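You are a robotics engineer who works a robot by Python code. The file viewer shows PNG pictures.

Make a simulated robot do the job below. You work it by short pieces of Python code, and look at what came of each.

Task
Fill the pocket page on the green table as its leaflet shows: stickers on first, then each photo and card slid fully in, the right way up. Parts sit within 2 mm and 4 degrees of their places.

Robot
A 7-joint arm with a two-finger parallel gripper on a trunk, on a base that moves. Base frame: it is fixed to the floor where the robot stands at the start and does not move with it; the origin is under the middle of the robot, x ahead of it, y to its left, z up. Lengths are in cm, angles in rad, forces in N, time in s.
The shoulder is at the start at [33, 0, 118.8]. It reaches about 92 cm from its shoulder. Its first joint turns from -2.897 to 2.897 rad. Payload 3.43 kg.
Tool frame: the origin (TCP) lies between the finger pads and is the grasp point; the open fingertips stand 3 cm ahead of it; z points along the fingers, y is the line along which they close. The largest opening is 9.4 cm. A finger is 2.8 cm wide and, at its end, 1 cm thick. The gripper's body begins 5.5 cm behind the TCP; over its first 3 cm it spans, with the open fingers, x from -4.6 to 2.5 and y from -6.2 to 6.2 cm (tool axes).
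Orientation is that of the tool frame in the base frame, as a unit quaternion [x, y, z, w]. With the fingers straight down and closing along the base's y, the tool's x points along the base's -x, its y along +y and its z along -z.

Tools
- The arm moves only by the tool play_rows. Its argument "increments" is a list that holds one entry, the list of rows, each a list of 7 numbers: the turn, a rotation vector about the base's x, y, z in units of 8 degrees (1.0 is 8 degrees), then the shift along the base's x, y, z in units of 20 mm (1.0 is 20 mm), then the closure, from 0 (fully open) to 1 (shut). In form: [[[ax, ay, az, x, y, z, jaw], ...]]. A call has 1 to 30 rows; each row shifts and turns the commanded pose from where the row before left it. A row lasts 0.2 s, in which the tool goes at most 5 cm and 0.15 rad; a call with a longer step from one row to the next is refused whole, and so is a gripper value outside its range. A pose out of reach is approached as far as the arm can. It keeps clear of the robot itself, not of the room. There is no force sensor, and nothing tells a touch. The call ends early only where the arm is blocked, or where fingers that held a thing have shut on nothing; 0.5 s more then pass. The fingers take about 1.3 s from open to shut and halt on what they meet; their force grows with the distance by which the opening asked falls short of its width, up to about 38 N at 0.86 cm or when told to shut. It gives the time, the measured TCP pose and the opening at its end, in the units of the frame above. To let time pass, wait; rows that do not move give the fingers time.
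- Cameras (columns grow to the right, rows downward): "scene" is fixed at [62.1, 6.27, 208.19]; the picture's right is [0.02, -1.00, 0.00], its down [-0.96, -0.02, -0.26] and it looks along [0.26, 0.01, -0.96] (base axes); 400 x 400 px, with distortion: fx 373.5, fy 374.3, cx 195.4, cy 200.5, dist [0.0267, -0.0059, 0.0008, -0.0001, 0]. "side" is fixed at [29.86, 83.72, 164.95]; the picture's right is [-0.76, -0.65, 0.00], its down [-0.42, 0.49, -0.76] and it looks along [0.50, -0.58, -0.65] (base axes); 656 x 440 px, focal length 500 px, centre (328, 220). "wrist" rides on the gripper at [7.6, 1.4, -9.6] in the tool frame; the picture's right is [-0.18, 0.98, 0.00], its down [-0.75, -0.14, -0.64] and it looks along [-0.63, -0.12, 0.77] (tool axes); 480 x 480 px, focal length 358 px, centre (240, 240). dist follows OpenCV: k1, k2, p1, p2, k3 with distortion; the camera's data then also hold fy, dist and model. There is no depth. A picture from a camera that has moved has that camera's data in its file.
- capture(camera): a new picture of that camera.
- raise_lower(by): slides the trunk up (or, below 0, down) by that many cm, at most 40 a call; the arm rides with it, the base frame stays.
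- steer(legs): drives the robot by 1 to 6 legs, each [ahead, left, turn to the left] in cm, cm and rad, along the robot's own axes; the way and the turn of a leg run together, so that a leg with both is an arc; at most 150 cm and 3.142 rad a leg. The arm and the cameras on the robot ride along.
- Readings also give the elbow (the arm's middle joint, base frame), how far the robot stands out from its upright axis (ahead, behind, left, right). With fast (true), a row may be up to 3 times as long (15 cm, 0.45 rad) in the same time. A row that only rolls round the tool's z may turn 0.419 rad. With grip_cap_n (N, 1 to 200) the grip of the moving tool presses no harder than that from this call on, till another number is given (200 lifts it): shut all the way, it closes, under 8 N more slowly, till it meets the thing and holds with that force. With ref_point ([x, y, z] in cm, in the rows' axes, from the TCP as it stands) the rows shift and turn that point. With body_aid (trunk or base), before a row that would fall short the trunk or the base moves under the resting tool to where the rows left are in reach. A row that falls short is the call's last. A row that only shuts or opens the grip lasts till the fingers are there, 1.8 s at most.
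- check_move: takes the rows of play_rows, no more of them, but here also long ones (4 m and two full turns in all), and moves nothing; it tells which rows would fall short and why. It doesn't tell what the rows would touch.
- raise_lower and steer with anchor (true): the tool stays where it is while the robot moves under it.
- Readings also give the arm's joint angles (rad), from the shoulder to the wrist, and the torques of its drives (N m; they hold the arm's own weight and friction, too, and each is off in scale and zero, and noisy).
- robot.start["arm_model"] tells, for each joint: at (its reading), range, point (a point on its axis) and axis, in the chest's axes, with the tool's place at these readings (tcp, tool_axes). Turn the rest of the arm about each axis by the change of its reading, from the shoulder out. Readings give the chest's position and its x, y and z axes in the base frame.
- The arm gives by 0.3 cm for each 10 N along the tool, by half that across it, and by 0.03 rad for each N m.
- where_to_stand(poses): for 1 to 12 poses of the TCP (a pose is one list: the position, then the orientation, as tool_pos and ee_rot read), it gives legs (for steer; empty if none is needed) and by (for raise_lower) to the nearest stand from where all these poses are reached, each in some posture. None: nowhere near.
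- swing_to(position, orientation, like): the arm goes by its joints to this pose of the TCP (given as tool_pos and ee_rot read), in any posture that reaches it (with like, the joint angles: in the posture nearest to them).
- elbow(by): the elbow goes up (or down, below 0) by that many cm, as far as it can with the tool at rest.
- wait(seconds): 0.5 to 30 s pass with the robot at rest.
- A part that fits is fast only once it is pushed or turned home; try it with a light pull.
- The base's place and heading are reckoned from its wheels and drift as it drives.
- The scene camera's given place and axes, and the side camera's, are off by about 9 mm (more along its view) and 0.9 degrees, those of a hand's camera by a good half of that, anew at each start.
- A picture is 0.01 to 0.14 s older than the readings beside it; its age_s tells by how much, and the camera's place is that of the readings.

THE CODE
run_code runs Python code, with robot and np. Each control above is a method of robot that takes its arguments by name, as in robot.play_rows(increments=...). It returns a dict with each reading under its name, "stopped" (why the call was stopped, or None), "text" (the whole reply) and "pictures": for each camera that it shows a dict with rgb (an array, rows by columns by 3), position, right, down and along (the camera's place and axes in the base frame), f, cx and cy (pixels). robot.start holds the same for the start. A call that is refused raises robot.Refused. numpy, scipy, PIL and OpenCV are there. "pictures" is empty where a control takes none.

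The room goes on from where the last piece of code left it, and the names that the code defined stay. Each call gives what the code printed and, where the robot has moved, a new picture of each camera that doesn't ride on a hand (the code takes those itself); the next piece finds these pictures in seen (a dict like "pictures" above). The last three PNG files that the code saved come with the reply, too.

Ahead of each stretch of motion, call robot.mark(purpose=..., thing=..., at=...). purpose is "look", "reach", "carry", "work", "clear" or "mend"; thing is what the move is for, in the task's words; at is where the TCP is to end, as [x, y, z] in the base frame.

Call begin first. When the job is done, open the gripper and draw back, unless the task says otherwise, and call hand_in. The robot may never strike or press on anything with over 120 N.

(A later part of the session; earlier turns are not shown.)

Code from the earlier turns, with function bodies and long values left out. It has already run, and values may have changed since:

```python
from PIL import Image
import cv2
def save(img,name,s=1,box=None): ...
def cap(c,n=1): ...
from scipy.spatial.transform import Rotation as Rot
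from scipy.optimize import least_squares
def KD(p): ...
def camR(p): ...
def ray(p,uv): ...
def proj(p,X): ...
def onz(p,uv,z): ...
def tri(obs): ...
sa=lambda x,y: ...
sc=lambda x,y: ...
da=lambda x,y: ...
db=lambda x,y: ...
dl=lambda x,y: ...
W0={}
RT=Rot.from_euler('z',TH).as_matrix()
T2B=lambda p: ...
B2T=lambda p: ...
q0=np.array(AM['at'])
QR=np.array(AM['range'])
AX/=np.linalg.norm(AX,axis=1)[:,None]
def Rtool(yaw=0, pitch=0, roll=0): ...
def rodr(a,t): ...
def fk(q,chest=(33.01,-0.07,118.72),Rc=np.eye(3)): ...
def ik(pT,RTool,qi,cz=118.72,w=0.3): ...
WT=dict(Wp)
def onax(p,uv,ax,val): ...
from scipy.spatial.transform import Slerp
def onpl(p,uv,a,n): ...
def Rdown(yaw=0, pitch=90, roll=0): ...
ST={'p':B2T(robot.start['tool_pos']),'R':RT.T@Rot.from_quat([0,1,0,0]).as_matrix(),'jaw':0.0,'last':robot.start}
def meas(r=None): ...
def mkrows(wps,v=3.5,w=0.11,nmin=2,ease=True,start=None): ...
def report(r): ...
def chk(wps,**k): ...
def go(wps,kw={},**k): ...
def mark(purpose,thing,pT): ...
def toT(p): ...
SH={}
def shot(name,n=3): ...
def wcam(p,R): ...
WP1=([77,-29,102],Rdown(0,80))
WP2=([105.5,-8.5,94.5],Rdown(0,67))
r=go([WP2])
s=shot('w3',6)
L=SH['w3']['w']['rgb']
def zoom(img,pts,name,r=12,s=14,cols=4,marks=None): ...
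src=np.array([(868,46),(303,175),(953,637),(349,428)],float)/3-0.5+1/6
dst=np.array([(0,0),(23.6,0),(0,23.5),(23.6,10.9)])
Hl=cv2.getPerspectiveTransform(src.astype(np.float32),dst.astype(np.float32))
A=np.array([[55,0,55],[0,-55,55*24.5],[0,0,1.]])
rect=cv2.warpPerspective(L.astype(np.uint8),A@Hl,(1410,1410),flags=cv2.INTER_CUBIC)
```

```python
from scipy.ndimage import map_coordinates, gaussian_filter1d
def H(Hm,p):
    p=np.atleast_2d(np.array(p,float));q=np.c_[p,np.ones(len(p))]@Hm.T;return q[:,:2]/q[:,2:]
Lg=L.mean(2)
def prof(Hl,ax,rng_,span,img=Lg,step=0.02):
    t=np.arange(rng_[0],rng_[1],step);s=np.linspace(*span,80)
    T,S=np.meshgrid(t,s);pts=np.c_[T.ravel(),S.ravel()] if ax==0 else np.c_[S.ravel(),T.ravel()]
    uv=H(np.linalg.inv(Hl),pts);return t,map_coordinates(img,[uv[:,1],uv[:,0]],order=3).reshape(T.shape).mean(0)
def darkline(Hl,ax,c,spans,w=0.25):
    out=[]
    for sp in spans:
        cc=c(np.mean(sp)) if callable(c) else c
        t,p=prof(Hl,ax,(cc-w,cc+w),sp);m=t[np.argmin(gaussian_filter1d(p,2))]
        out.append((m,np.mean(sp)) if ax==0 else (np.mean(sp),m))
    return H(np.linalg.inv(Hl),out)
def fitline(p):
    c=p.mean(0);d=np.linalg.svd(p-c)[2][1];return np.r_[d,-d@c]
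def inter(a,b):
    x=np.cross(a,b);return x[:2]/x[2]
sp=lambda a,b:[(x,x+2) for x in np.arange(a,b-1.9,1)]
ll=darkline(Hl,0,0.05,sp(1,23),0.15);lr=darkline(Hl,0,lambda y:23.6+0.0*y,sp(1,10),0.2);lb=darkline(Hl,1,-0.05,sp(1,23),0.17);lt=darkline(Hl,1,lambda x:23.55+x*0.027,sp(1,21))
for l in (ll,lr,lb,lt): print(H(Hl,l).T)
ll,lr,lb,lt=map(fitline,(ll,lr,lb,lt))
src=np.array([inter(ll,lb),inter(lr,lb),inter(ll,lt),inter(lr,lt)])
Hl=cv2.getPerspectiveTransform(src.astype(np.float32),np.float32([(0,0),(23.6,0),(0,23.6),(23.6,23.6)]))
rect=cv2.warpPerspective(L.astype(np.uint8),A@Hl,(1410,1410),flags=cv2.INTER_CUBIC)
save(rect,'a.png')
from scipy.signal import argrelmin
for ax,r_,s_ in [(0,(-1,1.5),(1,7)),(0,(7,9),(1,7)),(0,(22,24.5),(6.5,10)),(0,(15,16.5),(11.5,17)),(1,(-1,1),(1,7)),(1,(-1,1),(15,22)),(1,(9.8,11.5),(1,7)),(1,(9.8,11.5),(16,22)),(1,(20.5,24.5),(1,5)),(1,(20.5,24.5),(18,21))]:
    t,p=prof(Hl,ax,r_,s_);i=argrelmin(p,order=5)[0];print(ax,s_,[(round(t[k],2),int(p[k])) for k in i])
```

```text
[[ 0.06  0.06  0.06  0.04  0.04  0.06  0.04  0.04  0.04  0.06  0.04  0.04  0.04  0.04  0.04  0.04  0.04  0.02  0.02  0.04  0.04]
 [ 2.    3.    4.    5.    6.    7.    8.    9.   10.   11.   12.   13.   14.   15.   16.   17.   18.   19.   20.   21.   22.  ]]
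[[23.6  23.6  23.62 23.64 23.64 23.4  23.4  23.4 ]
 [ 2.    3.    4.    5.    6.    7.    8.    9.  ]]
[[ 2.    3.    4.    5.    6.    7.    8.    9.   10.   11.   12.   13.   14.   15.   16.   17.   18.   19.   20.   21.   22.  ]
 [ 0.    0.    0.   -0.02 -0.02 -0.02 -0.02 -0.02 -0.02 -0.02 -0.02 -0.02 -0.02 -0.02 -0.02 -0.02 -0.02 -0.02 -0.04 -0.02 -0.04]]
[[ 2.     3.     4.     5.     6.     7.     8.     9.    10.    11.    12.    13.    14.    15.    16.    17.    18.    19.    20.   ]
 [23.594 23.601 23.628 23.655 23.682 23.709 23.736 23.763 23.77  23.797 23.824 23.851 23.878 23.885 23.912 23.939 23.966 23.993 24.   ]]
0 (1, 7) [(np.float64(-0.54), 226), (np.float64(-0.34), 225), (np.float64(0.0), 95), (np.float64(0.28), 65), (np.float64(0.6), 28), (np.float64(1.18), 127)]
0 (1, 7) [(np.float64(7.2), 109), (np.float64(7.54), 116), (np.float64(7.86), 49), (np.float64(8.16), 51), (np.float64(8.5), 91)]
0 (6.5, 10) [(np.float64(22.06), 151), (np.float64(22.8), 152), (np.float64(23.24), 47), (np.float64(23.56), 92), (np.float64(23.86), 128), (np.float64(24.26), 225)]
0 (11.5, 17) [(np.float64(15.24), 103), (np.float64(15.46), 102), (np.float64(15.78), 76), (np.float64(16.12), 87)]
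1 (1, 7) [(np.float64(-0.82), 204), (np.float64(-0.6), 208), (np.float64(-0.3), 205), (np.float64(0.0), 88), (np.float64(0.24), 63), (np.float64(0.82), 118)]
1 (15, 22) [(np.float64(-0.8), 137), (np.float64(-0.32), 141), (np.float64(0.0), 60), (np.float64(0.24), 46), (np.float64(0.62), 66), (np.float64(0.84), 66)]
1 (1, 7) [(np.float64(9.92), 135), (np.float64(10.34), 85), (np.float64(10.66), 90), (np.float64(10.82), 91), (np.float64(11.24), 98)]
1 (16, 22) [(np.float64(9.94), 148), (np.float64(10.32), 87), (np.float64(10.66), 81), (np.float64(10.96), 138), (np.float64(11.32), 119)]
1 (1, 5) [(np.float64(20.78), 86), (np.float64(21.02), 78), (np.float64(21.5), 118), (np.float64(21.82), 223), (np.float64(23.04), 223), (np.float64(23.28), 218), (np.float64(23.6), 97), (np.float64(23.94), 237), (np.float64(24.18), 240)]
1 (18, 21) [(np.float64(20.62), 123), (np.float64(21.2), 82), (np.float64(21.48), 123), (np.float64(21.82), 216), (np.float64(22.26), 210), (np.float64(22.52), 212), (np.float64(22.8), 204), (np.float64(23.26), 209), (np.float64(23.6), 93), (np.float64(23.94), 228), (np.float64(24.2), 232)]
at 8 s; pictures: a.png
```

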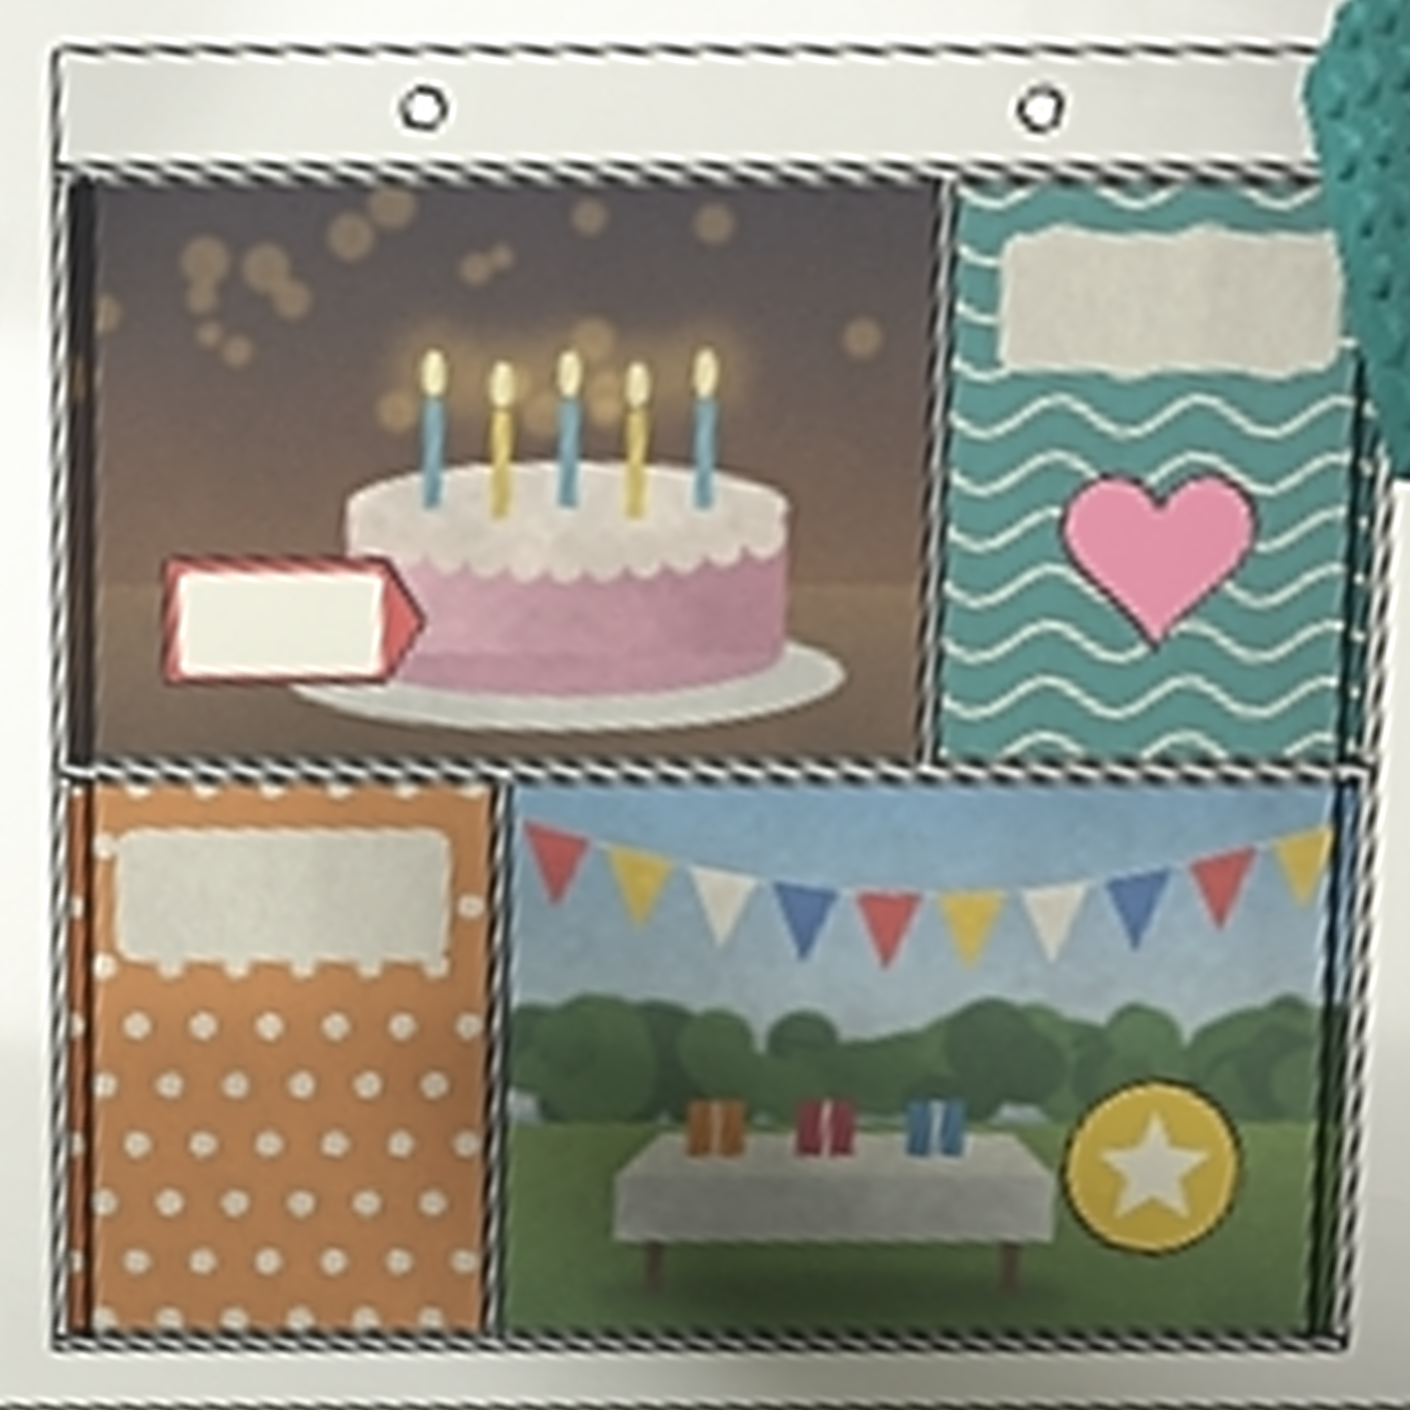

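```python
lr=darkline(Hl,0,lambda y:23.52+0.042*y,sp(1,15.5),0.1);print(H(Hl,lr).T);lr=fitline(lr)
src=np.array([inter(ll,lb),inter(lr,lb),inter(ll,lt),inter(lr,lt)])
Hl=cv2.getPerspectiveTransform(src.astype(np.float32),np.float32([(0,0),(23.6,0),(0,23.6),(23.6,23.6)]))
rect=cv2.warpPerspective(L.astype(np.uint8),A@Hl,(1410,1410),flags=cv2.INTER_CUBIC)
save(rect,'a.png')
for ax,r_,s_ in [(0,(-1,1.5),(1,7)),(0,(-1,1.5),(15,20)),(0,(7,9),(1,7)),(0,(22,24.5),(6.5,10)),(0,(22,24.5),(11,15)),(0,(15,16.5),(11.5,15)),(0,(15,16.5),(17,20.5)),(1,(-1,1),(1,7)),(1,(-1,1),(15,22)),(1,(9.8,11.5),(1,7)),(1,(9.8,11.5),(16,22)),(1,(20.5,24.5),(1,5)),(1,(20.5,24.5),(18,21)),(0,(1,3),(12.4,14)),(1,(11.5,15),(2.3,5.5))]:
    t,p=prof(Hl,ax,r_,s_);i=argrelmin(p,order=5)[0];print(ax,s_,[(float(round(t[k],2)),int(p[k])) for k in i if p[k]<135])
def edgefit(img,a,b,w=3,t0=0.08,t1=0.92,n=60):
    # subpixel straight colour edge near the segment a-b
    if isinstance(img,dict): img=img['rgb']
    a=np.array(a,float);b=np.array(b,float);d=(b-a)/np.linalg.norm(b-a);nn=np.array([-d[1],d[0]])
    o=np.arange(-w,w+.01,0.1);pts=[]
    for t in np.linspace(t0,t1,n):
        c=a+(b-a)*t;uv=c+o[:,None]*nn
        v=np.stack([map_coordinates(img[...,k],[uv[:,1],uv[:,0]],order=1,mode='nearest') for k in range(3)],1)
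        g=np.linalg.norm(gaussian_filter1d(v,6,axis=0,order=1,mode='nearest'),axis=1);pts.append(uv[np.argmax(g)])
    pts=np.array(pts);l=fitline(pts)
    for i in range(4):
        e=np.abs(pts@l[:2]+l[2]);l=fitline(pts[e<=max(0.35,np.percentile(e,70))])
    return l
def quadfit(img,c,w=3):
    c=np.array(c,float)
    for it in range(2):
        ls=[edgefit(img,c[i],c[(i+1)%4],w if it==0 else 2) for i in range(4)]
        c=np.array([inter(ls[i-1],ls[i]) for i in range(4)])
    return c
ck=quadfit(SH['w1']['w'],np.array([(619,27),(88,149),(258,428),(668,351)])/2.5-0.5);print(ck)
print([onz(SH['w1']['w'],c,83) for c in ck])
Hc=cv2.getPerspectiveTransform(ck.astype(np.float32),np.float32([(0,0),(15.2,0),(15.2,10.2),(0,10.2)])+np.float32([0.28,10.85]))
save(cv2.warpPerspective(SH['w1']['w']['rgb'].astype(np.uint8),A@Hc,(1410,900),flags=cv2.INTER_CUBIC),'b.png')
```

```text
[[23.504 23.546 23.628 23.69  23.732 23.794 23.856 23.898 23.94  24.002 24.064 24.126 24.188]
 [ 2.     3.     4.     5.     6.     7.     8.     9.    10.    11.    12.    13.    14.   ]]
0 (1, 7) [(0.0, 94), (0.28, 65), (0.6, 27), (1.18, 126)]
0 (15, 20) [(0.0, 111), (0.3, 41), (0.58, 44), (0.96, 100), (1.22, 99)]
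0 (1, 7) [(7.18, 109), (7.56, 116), (7.86, 41), (8.14, 44), (8.46, 89)]
0 (6.5, 10) [(23.0, 21), (23.32, 71), (23.6, 95)]
0 (11, 15) [(22.62, 127), (22.98, 25), (23.28, 58), (23.6, 103)]
0 (11.5, 15) [(15.12, 104), (15.42, 62), (15.72, 63)]
0 (17, 20.5) [(15.1, 89), (15.4, 58), (15.72, 65), (16.44, 133)]
1 (1, 7) [(0.0, 88), (0.26, 63), (0.86, 118)]
1 (15, 22) [(0.0, 60), (0.26, 47), (0.66, 65), (0.88, 65)]
1 (1, 7) [(9.86, 130), (10.66, 85), (10.98, 91), (11.14, 91), (11.36, 97)]
1 (16, 22) [(10.64, 86), (10.98, 81)]
1 (1, 5) [(20.92, 86), (21.14, 78), (21.6, 121), (23.6, 99)]
1 (18, 21) [(20.58, 123), (20.78, 121), (21.32, 81), (21.6, 120), (23.6, 91)]
0 (12.4, 14) [(1.16, 113), (1.66, 112), (1.94, 87)]
1 (2.3, 5.5) [(11.76, 99), (12.44, 81), (14.66, 95), (14.94, 117)]
[[246.605   8.866]
 [ 34.824  60.376]
 [102.95  170.85 ]
 [267.05  140.419]]
[array([ 76.364, -27.935,  83.   ]), array([ 76.558, -43.438,  83.   ]), array([ 86.802, -43.406,  83.   ]), array([ 86.756, -27.923,  83.   ])]
at 8 s; pictures: a.png, b.png
```

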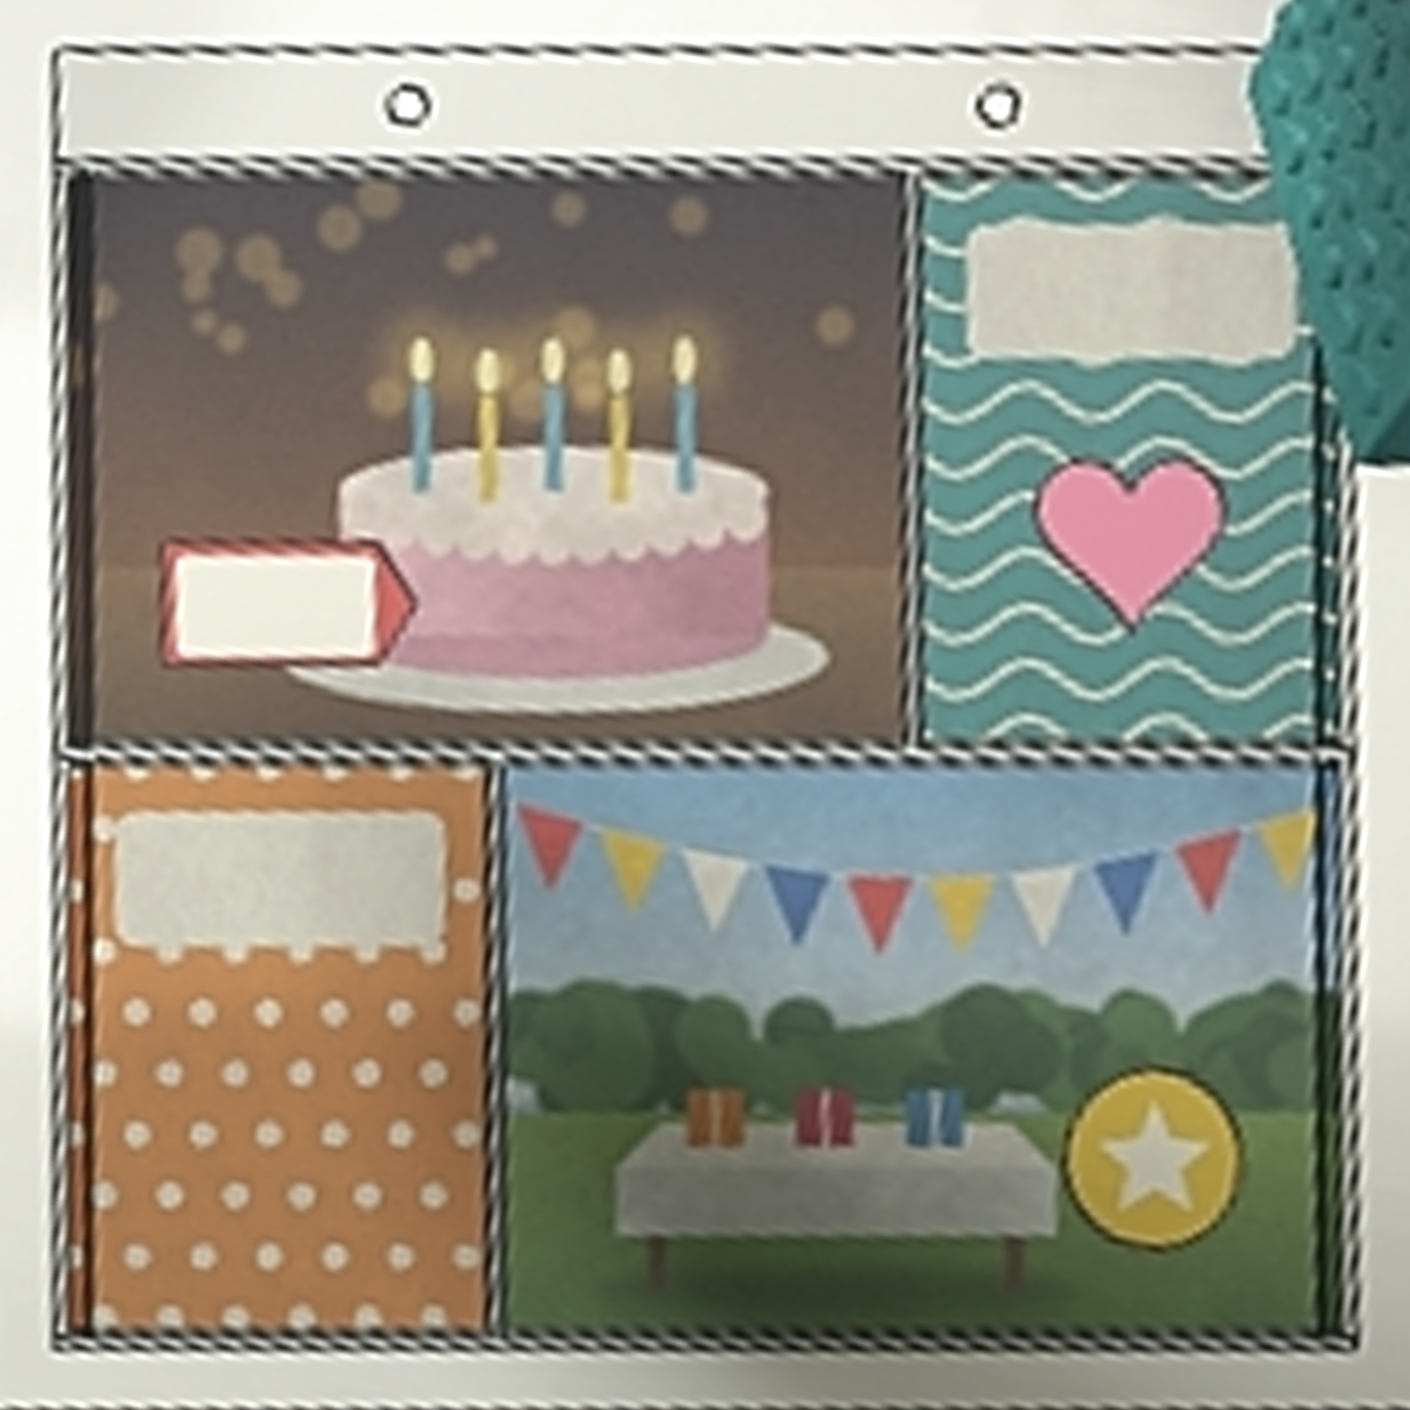

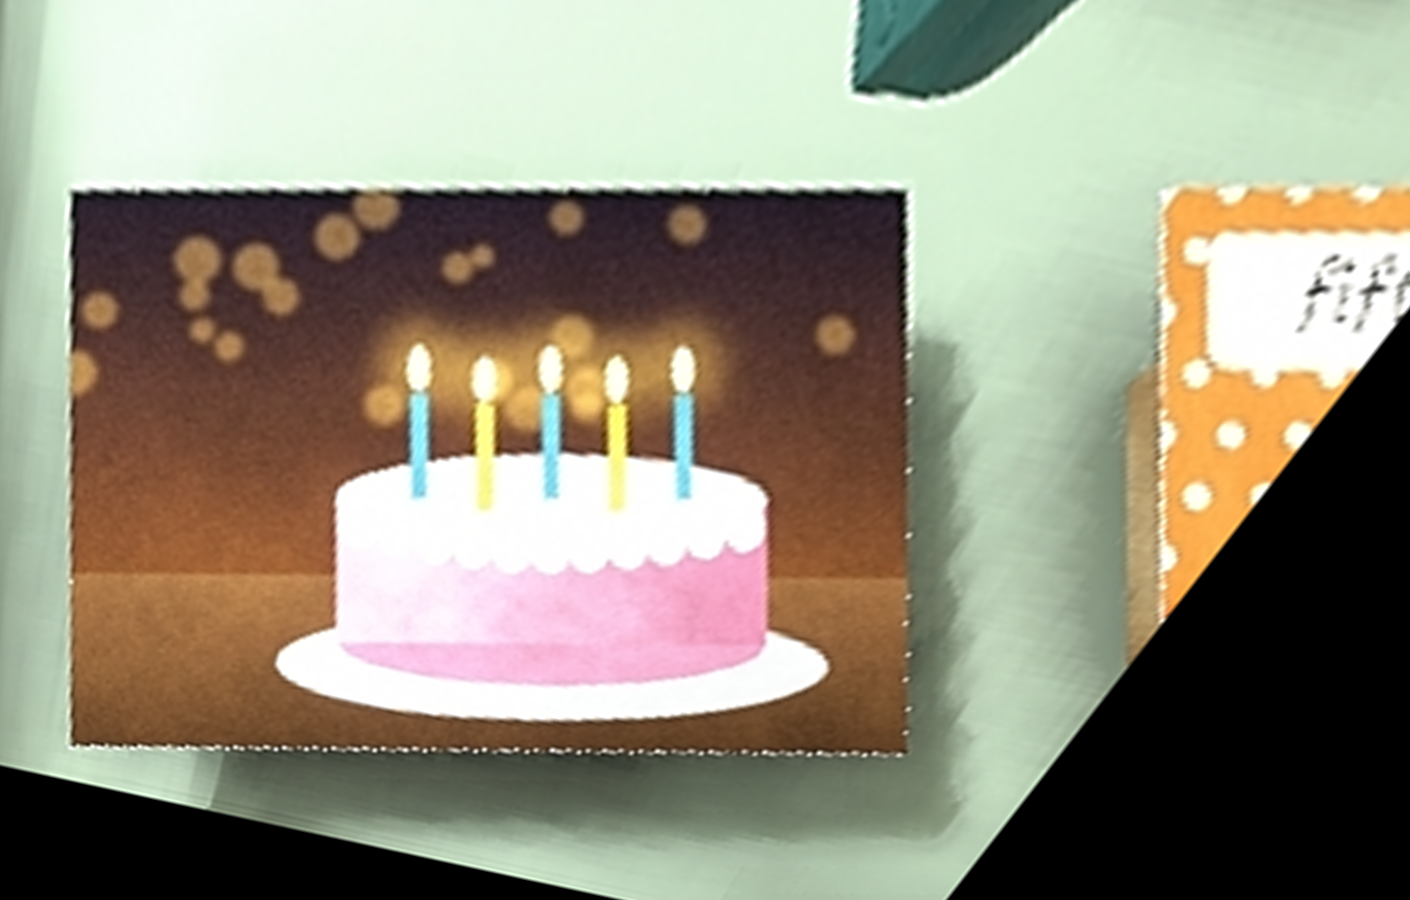

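```python
def boxpts(lo,hi,st=0.7):
    g=[np.linspace(l,h,max(2,int((h-l)/st)+2)) for l,h in zip(lo,hi)]
    G=np.stack(np.meshgrid(*g,indexing='ij'),-1);m=np.zeros(G.shape[:3],bool)
    m[[0,-1]]=1;m[:,[0,-1]]=1;m[:,:,[0,-1]]=1;return G[m]
def cylpts(a,b,r,n=20):
    a=np.array(a,float);b=np.array(b,float);d=b-a;Ln=np.linalg.norm(d);d/=Ln;e=np.cross(d,[0.3,0.5,0.81]);e/=np.linalg.norm(e);f=np.cross(d,e)
    return np.array([a+d*t+r*(np.cos(h)*e+np.sin(h)*f) for t in np.linspace(0,Ln,int(Ln/1.2)+2) for h in np.linspace(0,6.283,n,endpoint=False)])
HB=dict(rail=boxpts([-2.3,-4.9,-7.5],[2.3,4.9,-5.5]),body=boxpts([-2.5,-4.9,-11],[2.5,4.9,-7.5]),motor=boxpts([-4.6,-2.2,-11.5],[-2.5,2.2,-7]),flange=cylpts([0,0,-11],[0,0,-20.5],3.9),
 cam=np.r_[boxpts([-1.4,-1.4,-2.6],[1.4,1.4,0.1])@camR(WT).T+np.array([7.6,1.4,-9.6]),cylpts([8.3,1.5,-10.6],[3.5,0.7,-12.5],0.7)])
def handpts(w):
    d=dict(HB)
    for n,s in (('fup',1),('flo',-1)):
        d[n]=np.r_[boxpts([-1.4,w/2,0.5],[1.4,w/2+1,3],0.35),boxpts([-1.4,w/2,-5.5],[1.4,w/2+1.5,0.5])]*[1,s,1]
    return d
OB=dict(table=([74.7,-64,76],[129,45,79.7]),board=([77.6,-21.6,86.2],[102.3,2.3,87.3]),pedestal=([78.2,-18.3,79.6],[101.6,-1,86.3]),pins=([100.3,-15.3,87],[101.2,-4,88.2]),stblock=([111.6,-44.4,79.6],[117.8,-25,85.7]),
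 cake=([76.8,-43.4,79.6],[87.2,-28,83.2]),orange=([76.8,-55.8,79.6],[87.3,-48,83.2]),purple=([94,-57.6,79.6],[104.3,-49.8,83.2]),garden=([76.8,8.8,79.6],[87.2,24.2,83.3]),teal=([76.7,28.7,79.6],[87.2,36.3,83.3]),beach=([94,22.8,79.6],[104.3,38.2,83.4]))
LFa=B2T(W0['lfBL']);LFu=B2T(W0['lfTL'])-LFa;LFu[1]=0;LFl=np.linalg.norm(LFu);LFu/=LFl;LFR=np.array([LFu,[0,-1,0],np.cross(LFu,[0,-1,0])]).T
def sdbox(p,lo,hi):
    lo=np.array(lo);hi=np.array(hi);q=np.abs(p-(lo+hi)/2)-(hi-lo)/2
    return np.linalg.norm(np.maximum(q,0),axis=1)+np.minimum(q.max(1),0)
def chestpose():
    r=ST['last'];return np.array(r['chest position']),np.array(r['chest axes']).T
def ikmin(pT,RTool,qi):
    p=T2B(pT);R=RT@RTool;ch,Rc=chestpose()
    def f(q):
        a,b,_=fk(q,ch,Rc);return np.r_[a-p,30*cv2.Rodrigues(b@R.T)[0][:,0],0.5*(q-qi)]
    s=least_squares(f,np.clip(qi,QR[:,0]+1e-3,QR[:,1]-1e-3),bounds=(QR[:,0],QR[:,1]),max_nfev=20);return s.x,np.linalg.norm(s.fun[:6])
def armpts(q):
    ch,Rc=chestpose();p,R,pts=fk(q,ch,Rc);Rj=Rc.copy();axs=[]
    for i in range(7): axs.append(Rj@AX[i]);Rj=Rj@rodr(AX[i],q[i]-q0[i])
    pts=B2T(pts);axs=B2T(np.array(axs));wc=pts[5];fe=pts[4]+axs[4]*((wc-pts[4])@axs[4]);o=(fe-wc)/np.linalg.norm(fe-wc)
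    return dict(wrist=cylpts(wc-3.7*o,wc+9.5*o,4.1),fore=cylpts(pts[4],fe,4.0),elbow=cylpts(pts[3]-6*axs[3],pts[3]+6*axs[3],7))
def clear(p,R,w,q=None,skip=()):
    parts={k:v@R.T+p for k,v in handpts(w).items()}
    if q is not None: parts.update(armpts(q))
    out={}
    for k,v in parts.items():
        for o,(lo,hi) in OB.items():
            if o not in skip: out[k,o]=sdbox(v,lo,hi).min()
        out[k,'leaflet']=sdbox((v-LFa)@LFR,[0,-0.4,-0.3],[LFl,42,0.3]).min()
    return out
def sim(wps,skip=(),top=6,check=True,**k):
    rows,pp,RR=mkrows(wps,**k);q=np.array(ST['last']['joint angles']);best={};em=0
    for i in range(len(rows)):
        R=RR[i].as_matrix();q,e=ikmin(pp[i],R,q);em=max(e,em)
        for kk,v in clear(pp[i],R,9.4*(1-rows[i,6]),q,skip).items():
            if kk not in best or v<best[kk][0]: best[kk]=(round(float(v),2),i)
    print(len(rows),'rows; end q',np.round(q,2),'ik err',round(em,2));print('  ',sorted(best.items(),key=lambda x:x[1][0])[:top])
    if check: chk(wps,**k)
def tip(pt,R,d=3.0): return np.array(pt,float)-R[:,2]*d
J=lambda w:1-w/9.4
Ra=Rtool(10,24);pa=tip([107.5,-28.3,89.5],Ra);Rb=Rtool(10,12);pb=tip([111.4,-27.7,85.9],Rb)
Rm=Slerp([0,1],Rot.from_matrix([ST['R'],Ra]))(0.55).as_matrix()
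path=[([103.5,-22,95.5],Rm,J(6)),(pa,Ra,J(4))]
sim(path);sim(path+[(pb,Rb,J(1.6))])
```

```text
16 rows; end q [ 0.69  0.92 -1.25  1.35  0.73 -0.54  1.72] ik err 0.0
   [(('flo', 'board'), (3.21, 6)), (('flo', 'pins'), (4.25, 2)), (('flo', 'pedestal'), (4.85, 4)), (('fup', 'leaflet'), (4.96, 0)), (('flo', 'leaflet'), (5.04, 0)), (('flo', 'stblock'), (5.06, 15))]
16 rows: every row is in reach
18 rows; end q [ 0.55  0.93 -1.3   1.04  0.87 -0.09  1.59] ik err 0.01
   [(('flo', 'stblock'), (0.12, 17)), (('wrist', 'board'), (0.44, 17)), (('fup', 'stblock'), (0.98, 17)), (('fore', 'board'), (1.16, 17)), (('cam', 'board'), (1.22, 17)), (('rail', 'table'), (3.17, 17))]
18 rows: every row is in reach
at 8 s; pictures: scene, side
```

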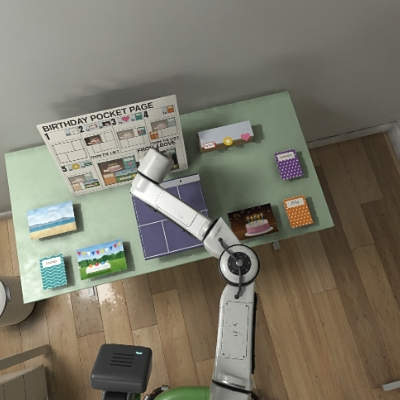

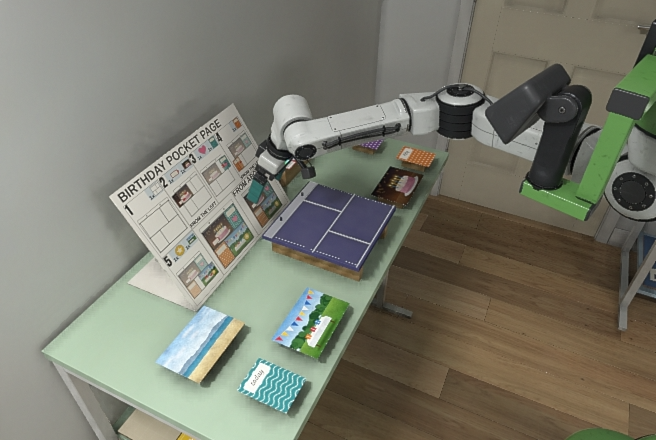

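```python
Ra=Rtool(12,30);pa=tip([106.5,-29,90.5],Ra)
Rm=Slerp([0,1],Rot.from_matrix([ST['R'],Ra]))(0.55).as_matrix()
path=[([103.5,-22,95.5],Rm,J(7)),(pa,Ra,J(5))]
mark('reach','label sticker',pb)
r=go(path)
s=shot('w4',4)
save(s['w'],'a.png',3);save(s['d'],'b.png',4,(240,40,560,300));save(s['s'],'c.png',5,(150,100,370,330))
```

```text
t 11.7 stopped None meas [104.293 -29.465  91.84 ] err [ 0.334  0.075 -0.16 ] rot err deg [-0.048  0.045 -0.125] w 5.1
   q [0.723, 1.028, -1.339, 1.375, 0.86, -0.623, 1.719] tau [0.22, 21.31, 7.46, 2.93, -0.9, 1.09, -0.06] chest [32.9, -0.06, 118.71] base [0.0, 0.2, 0.002]
at 12 s; pictures: scene, side, a.png, b.png, c.png
```

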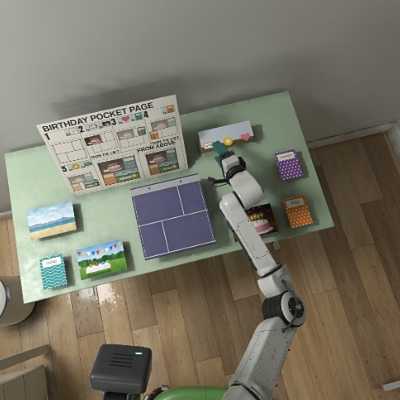

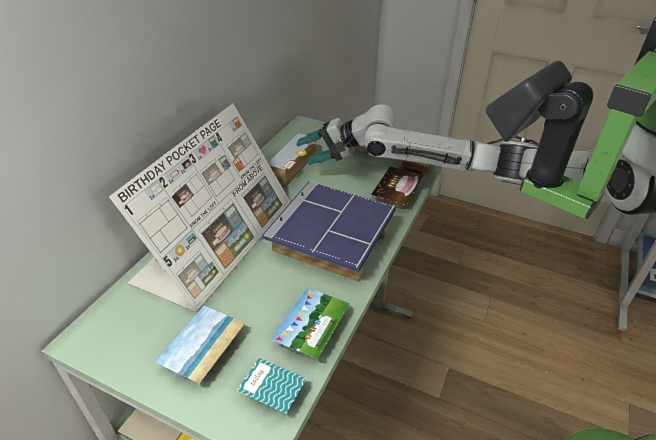

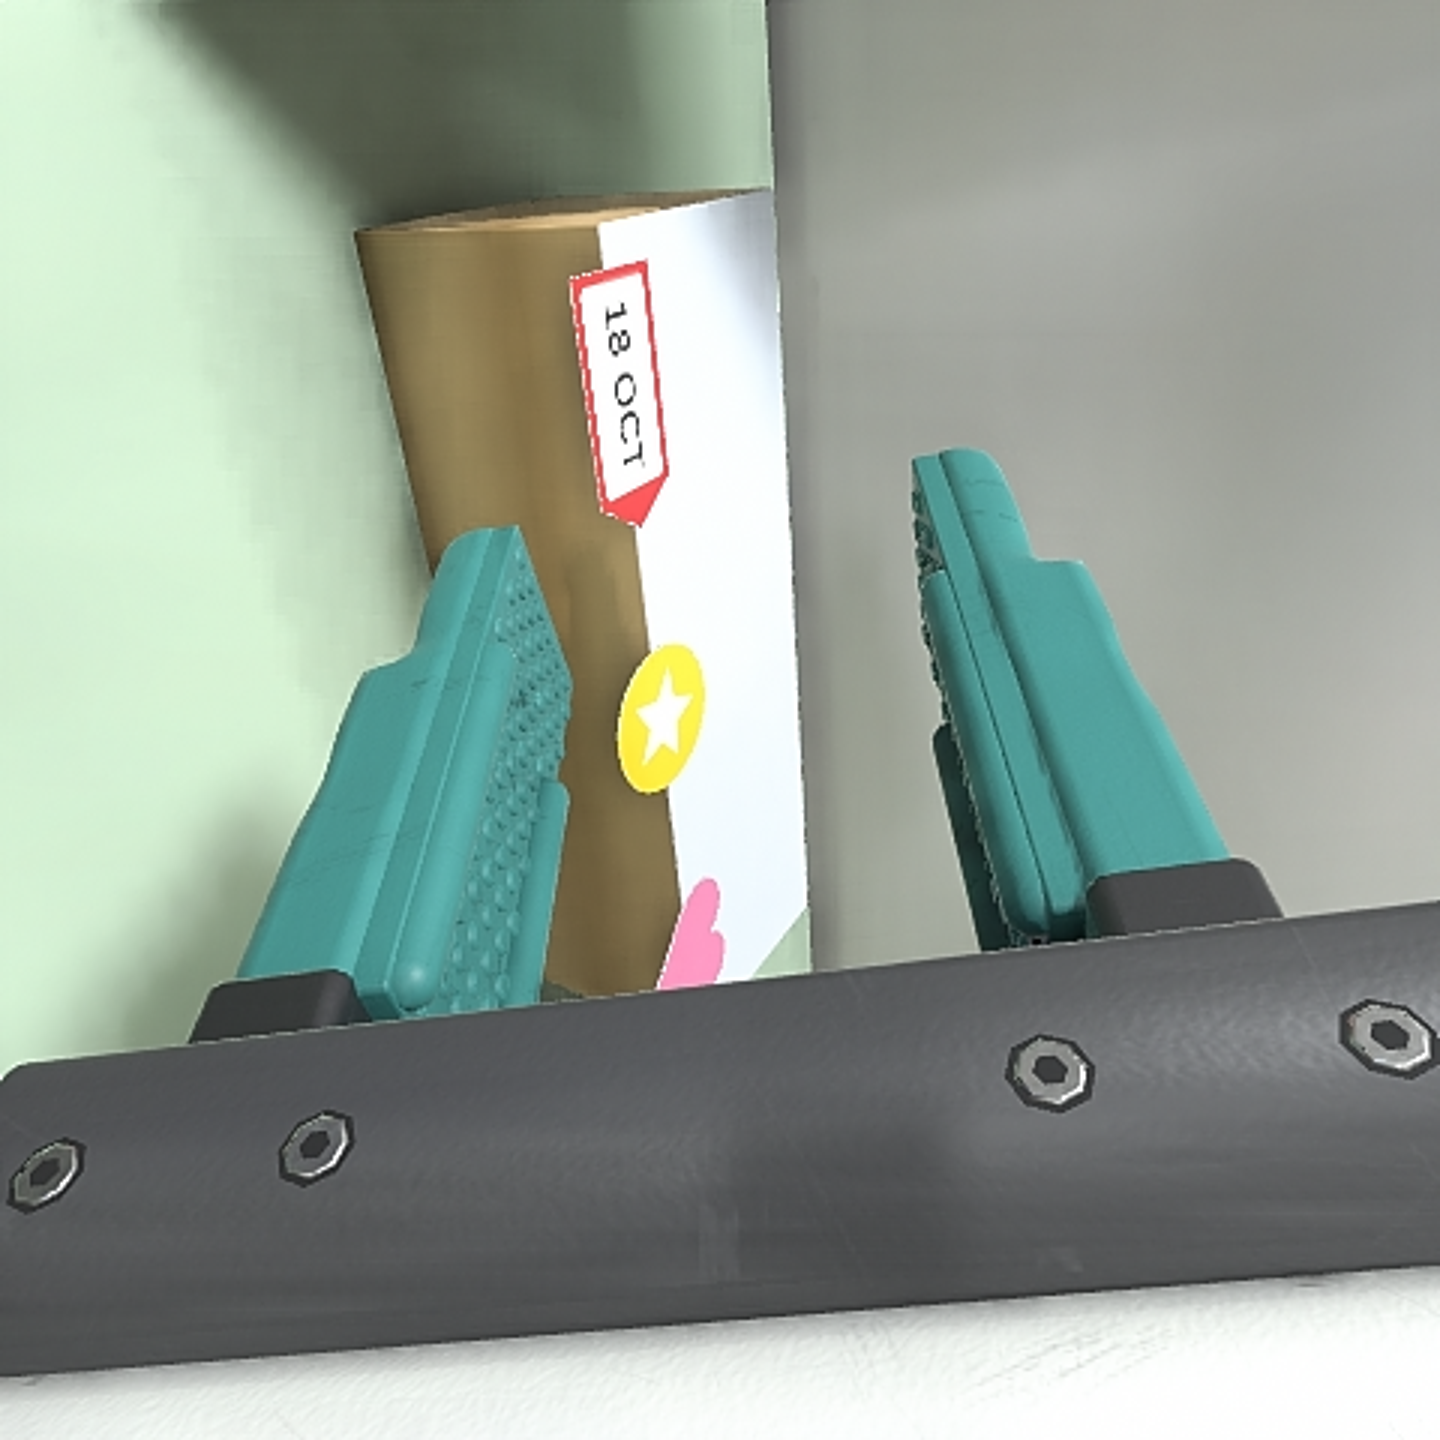

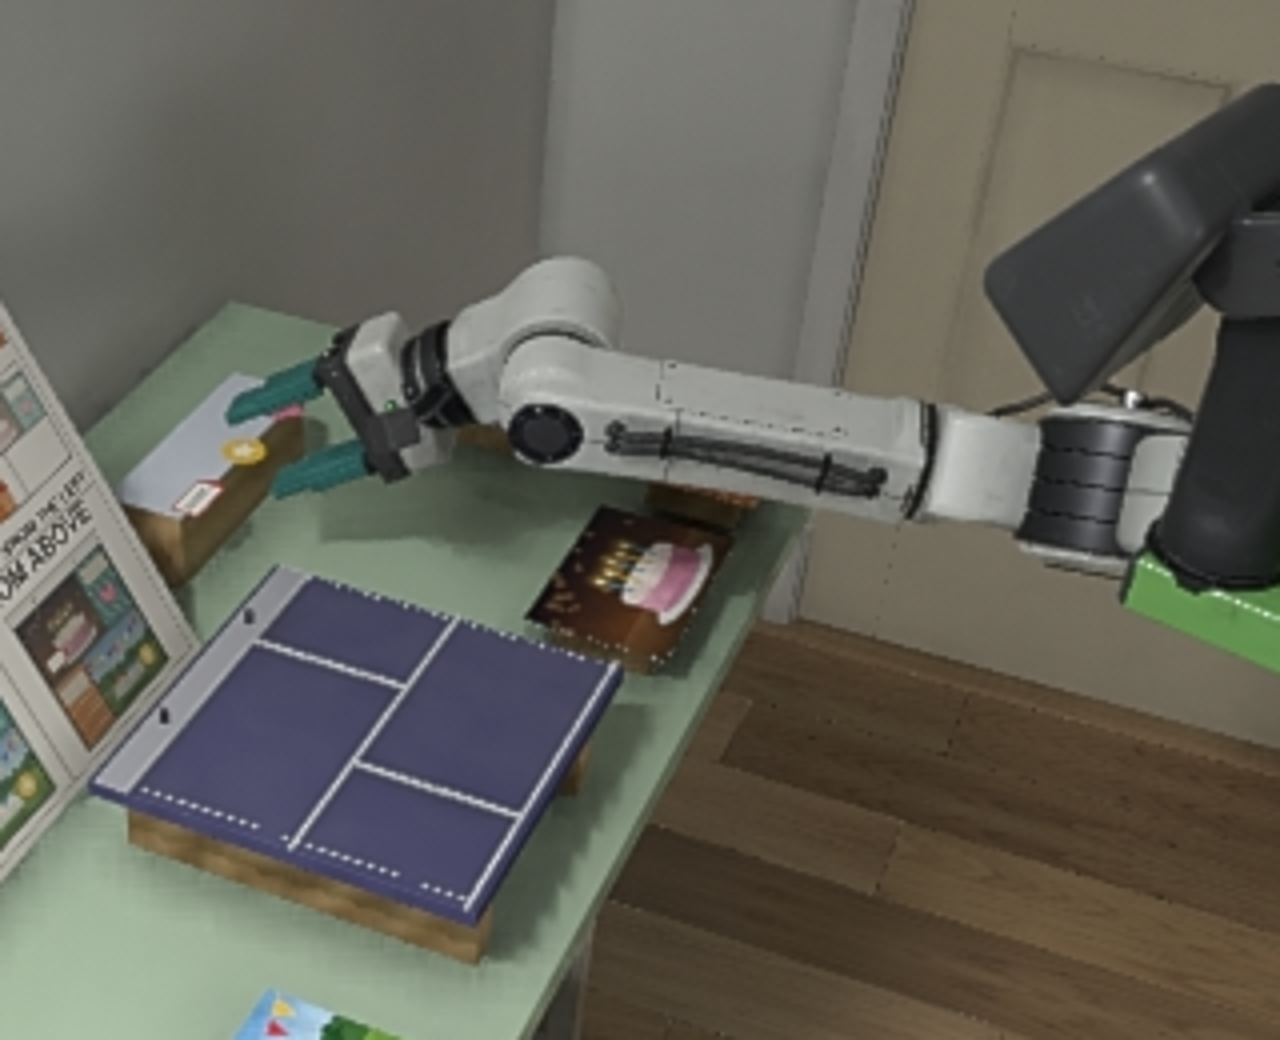

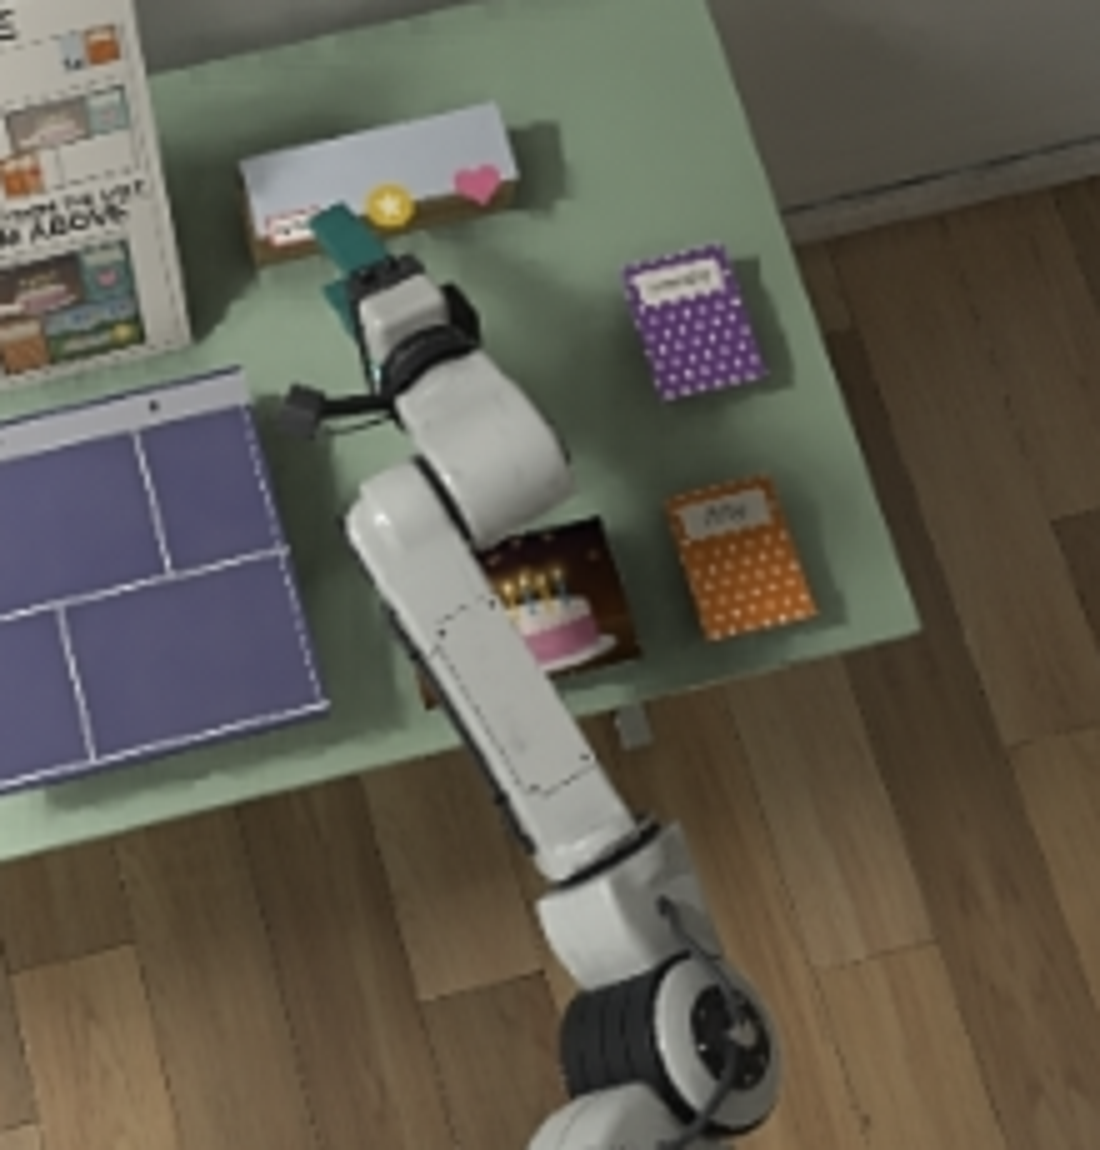

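```python
for k,s in SH.items():
    p,R=s['meas'];c=s['w'];pc,Rc=s['cmd'];r=s['r']
    pf,Rf,_=fk(np.array(r['joint angles']),np.array(r['chest position']),np.array(r['chest axes']).T);pf=B2T(pf);Rf=RT.T@Rf
    print(k,'meas',(c['position']-p)@R,np.degrees(Rot.from_matrix(R.T@camR(c)).as_rotvec()),'cmd',(c['position']-pc)@Rc,np.degrees(Rot.from_matrix(Rc.T@camR(c)).as_rotvec()),'fk',(c['position']-pf)@Rf,np.degrees(Rot.from_matrix(Rf.T@camR(c)).as_rotvec()))
px=lambda x,y,s:((x+.5)/s-.5,(y+.5)/s-.5)
F={'w4':dict(stFL=px(597,224,3),stBL=px(772,188,3),stFL0=px(355,231,3),lbFL=px(569,277,3),lbBL=px(646,259,3),lbBR=px(669,477,3),lbT=px(640,528,3),lbFR=px(600,512,3),star=px(661,717,3),fLp=px(517,525,3),fLm=px(573,686,3),fUp=px(912,459,3)),
 'w2':dict(stFL=px(563,644,2.5),stFL0=px(559,532,2.5),lbFL=px(543,632,2.5),lbBL=px(551,660,2.5),lbBR=px(463,673,2.5),lbT=px(441,661,2.5),lbFR=px(453,646,2.5),star=px(353,677,2.5),fLp=px(303,460,2.5),fLm=px(362,577,2.5),fUp=px(904,359,2.5),fUm=px(897,508,2.5),
   pgMR=px(499,87,2.5),lipMR=px(532,82,2.5),pgT1=px(888,409,2.5),lipBR=px(617,452,2.5),pgBR=px(601,456,2.5),bdBR=px(615,515,2.5),pgT2=px(931,2,2.5),lfH=px(839,596,2.5)),
 'w1':dict(stFL0=px(772,665,2.5),stFR0=px(450,710,2.5),stFR=px(446,798,2.5),stFL=px(789,755,2.5),star=px(611,778,2.5),pgMR=px(887,438,2.5),pgFR=px(910,94,2.5),lipFR=px(938,89,2.5),bdFR=px(912,62,2.5),bdFR0=px(901,48,2.5),pgT2=px(1145,397,2.5),bdBR=px(871,667,2.5),orBL=px(142,452,2.5),cakeFL=px(619,27,2.5),cakeFR=px(88,149,2.5),cakeBR=px(258,428,2.5),cakeBL=px(668,351,2.5),lfBR=px(916,780,2.5),pgBR=px(873,631,2.5),puFR=px(36,603,2.5)),
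 'w3':dict(stFL0=px(40,372,3),stBL0=px(190,520,3),stBL=px(156,704,3),lfH=px(445,465,3))}
zoom(SH['w4']['w'],F['w4'].values(),'a.png',r=10,s=16)
zoom(SH['w2']['w'],F['w2'].values(),'b.png',r=10,s=14,cols=5)
zoom(SH['w1']['w'],F['w1'].values(),'c.png',r=10,s=14,cols=5)
```

```text
start meas [ 7.49   1.331 -9.703] [-29.044 -34.688  96.129] cmd [ 7.49  1.35 -9.7 ] [-28.961 -34.781  96.086] fk [ 7.599  1.433 -9.726] [-29.092 -34.89   96.127]
w1 meas [ 7.558  1.27  -9.649] [-28.839 -34.885  96.15 ] cmd [ 7.427  1.186 -9.433] [-29.057 -34.834  96.447] fk [ 7.595  1.329 -9.616] [-29.045 -34.905  96.015]
w2 meas [ 7.462  1.285 -9.589] [-28.88  -34.889  96.033] cmd [ 7.447  1.168 -9.365] [-28.812 -34.636  96.274] fk [ 7.523  1.374 -9.592] [-28.966 -34.887  96.096]
w3 meas [ 7.505  1.471 -9.639] [-28.936 -34.681  96.046] cmd [ 7.405  1.52  -9.444] [-28.881 -35.003  96.074] fk [ 7.443  1.32  -9.651] [-28.973 -34.813  96.   ]
w4 meas [ 7.609  1.394 -9.662] [-29.018 -34.949  95.994] cmd [ 7.633  1.439 -9.267] [-29.082 -35.096  95.981] fk [ 7.624  1.489 -9.46 ] [-28.953 -34.932  96.119]
at 12 s; pictures: a.png, b.png, c.png
```

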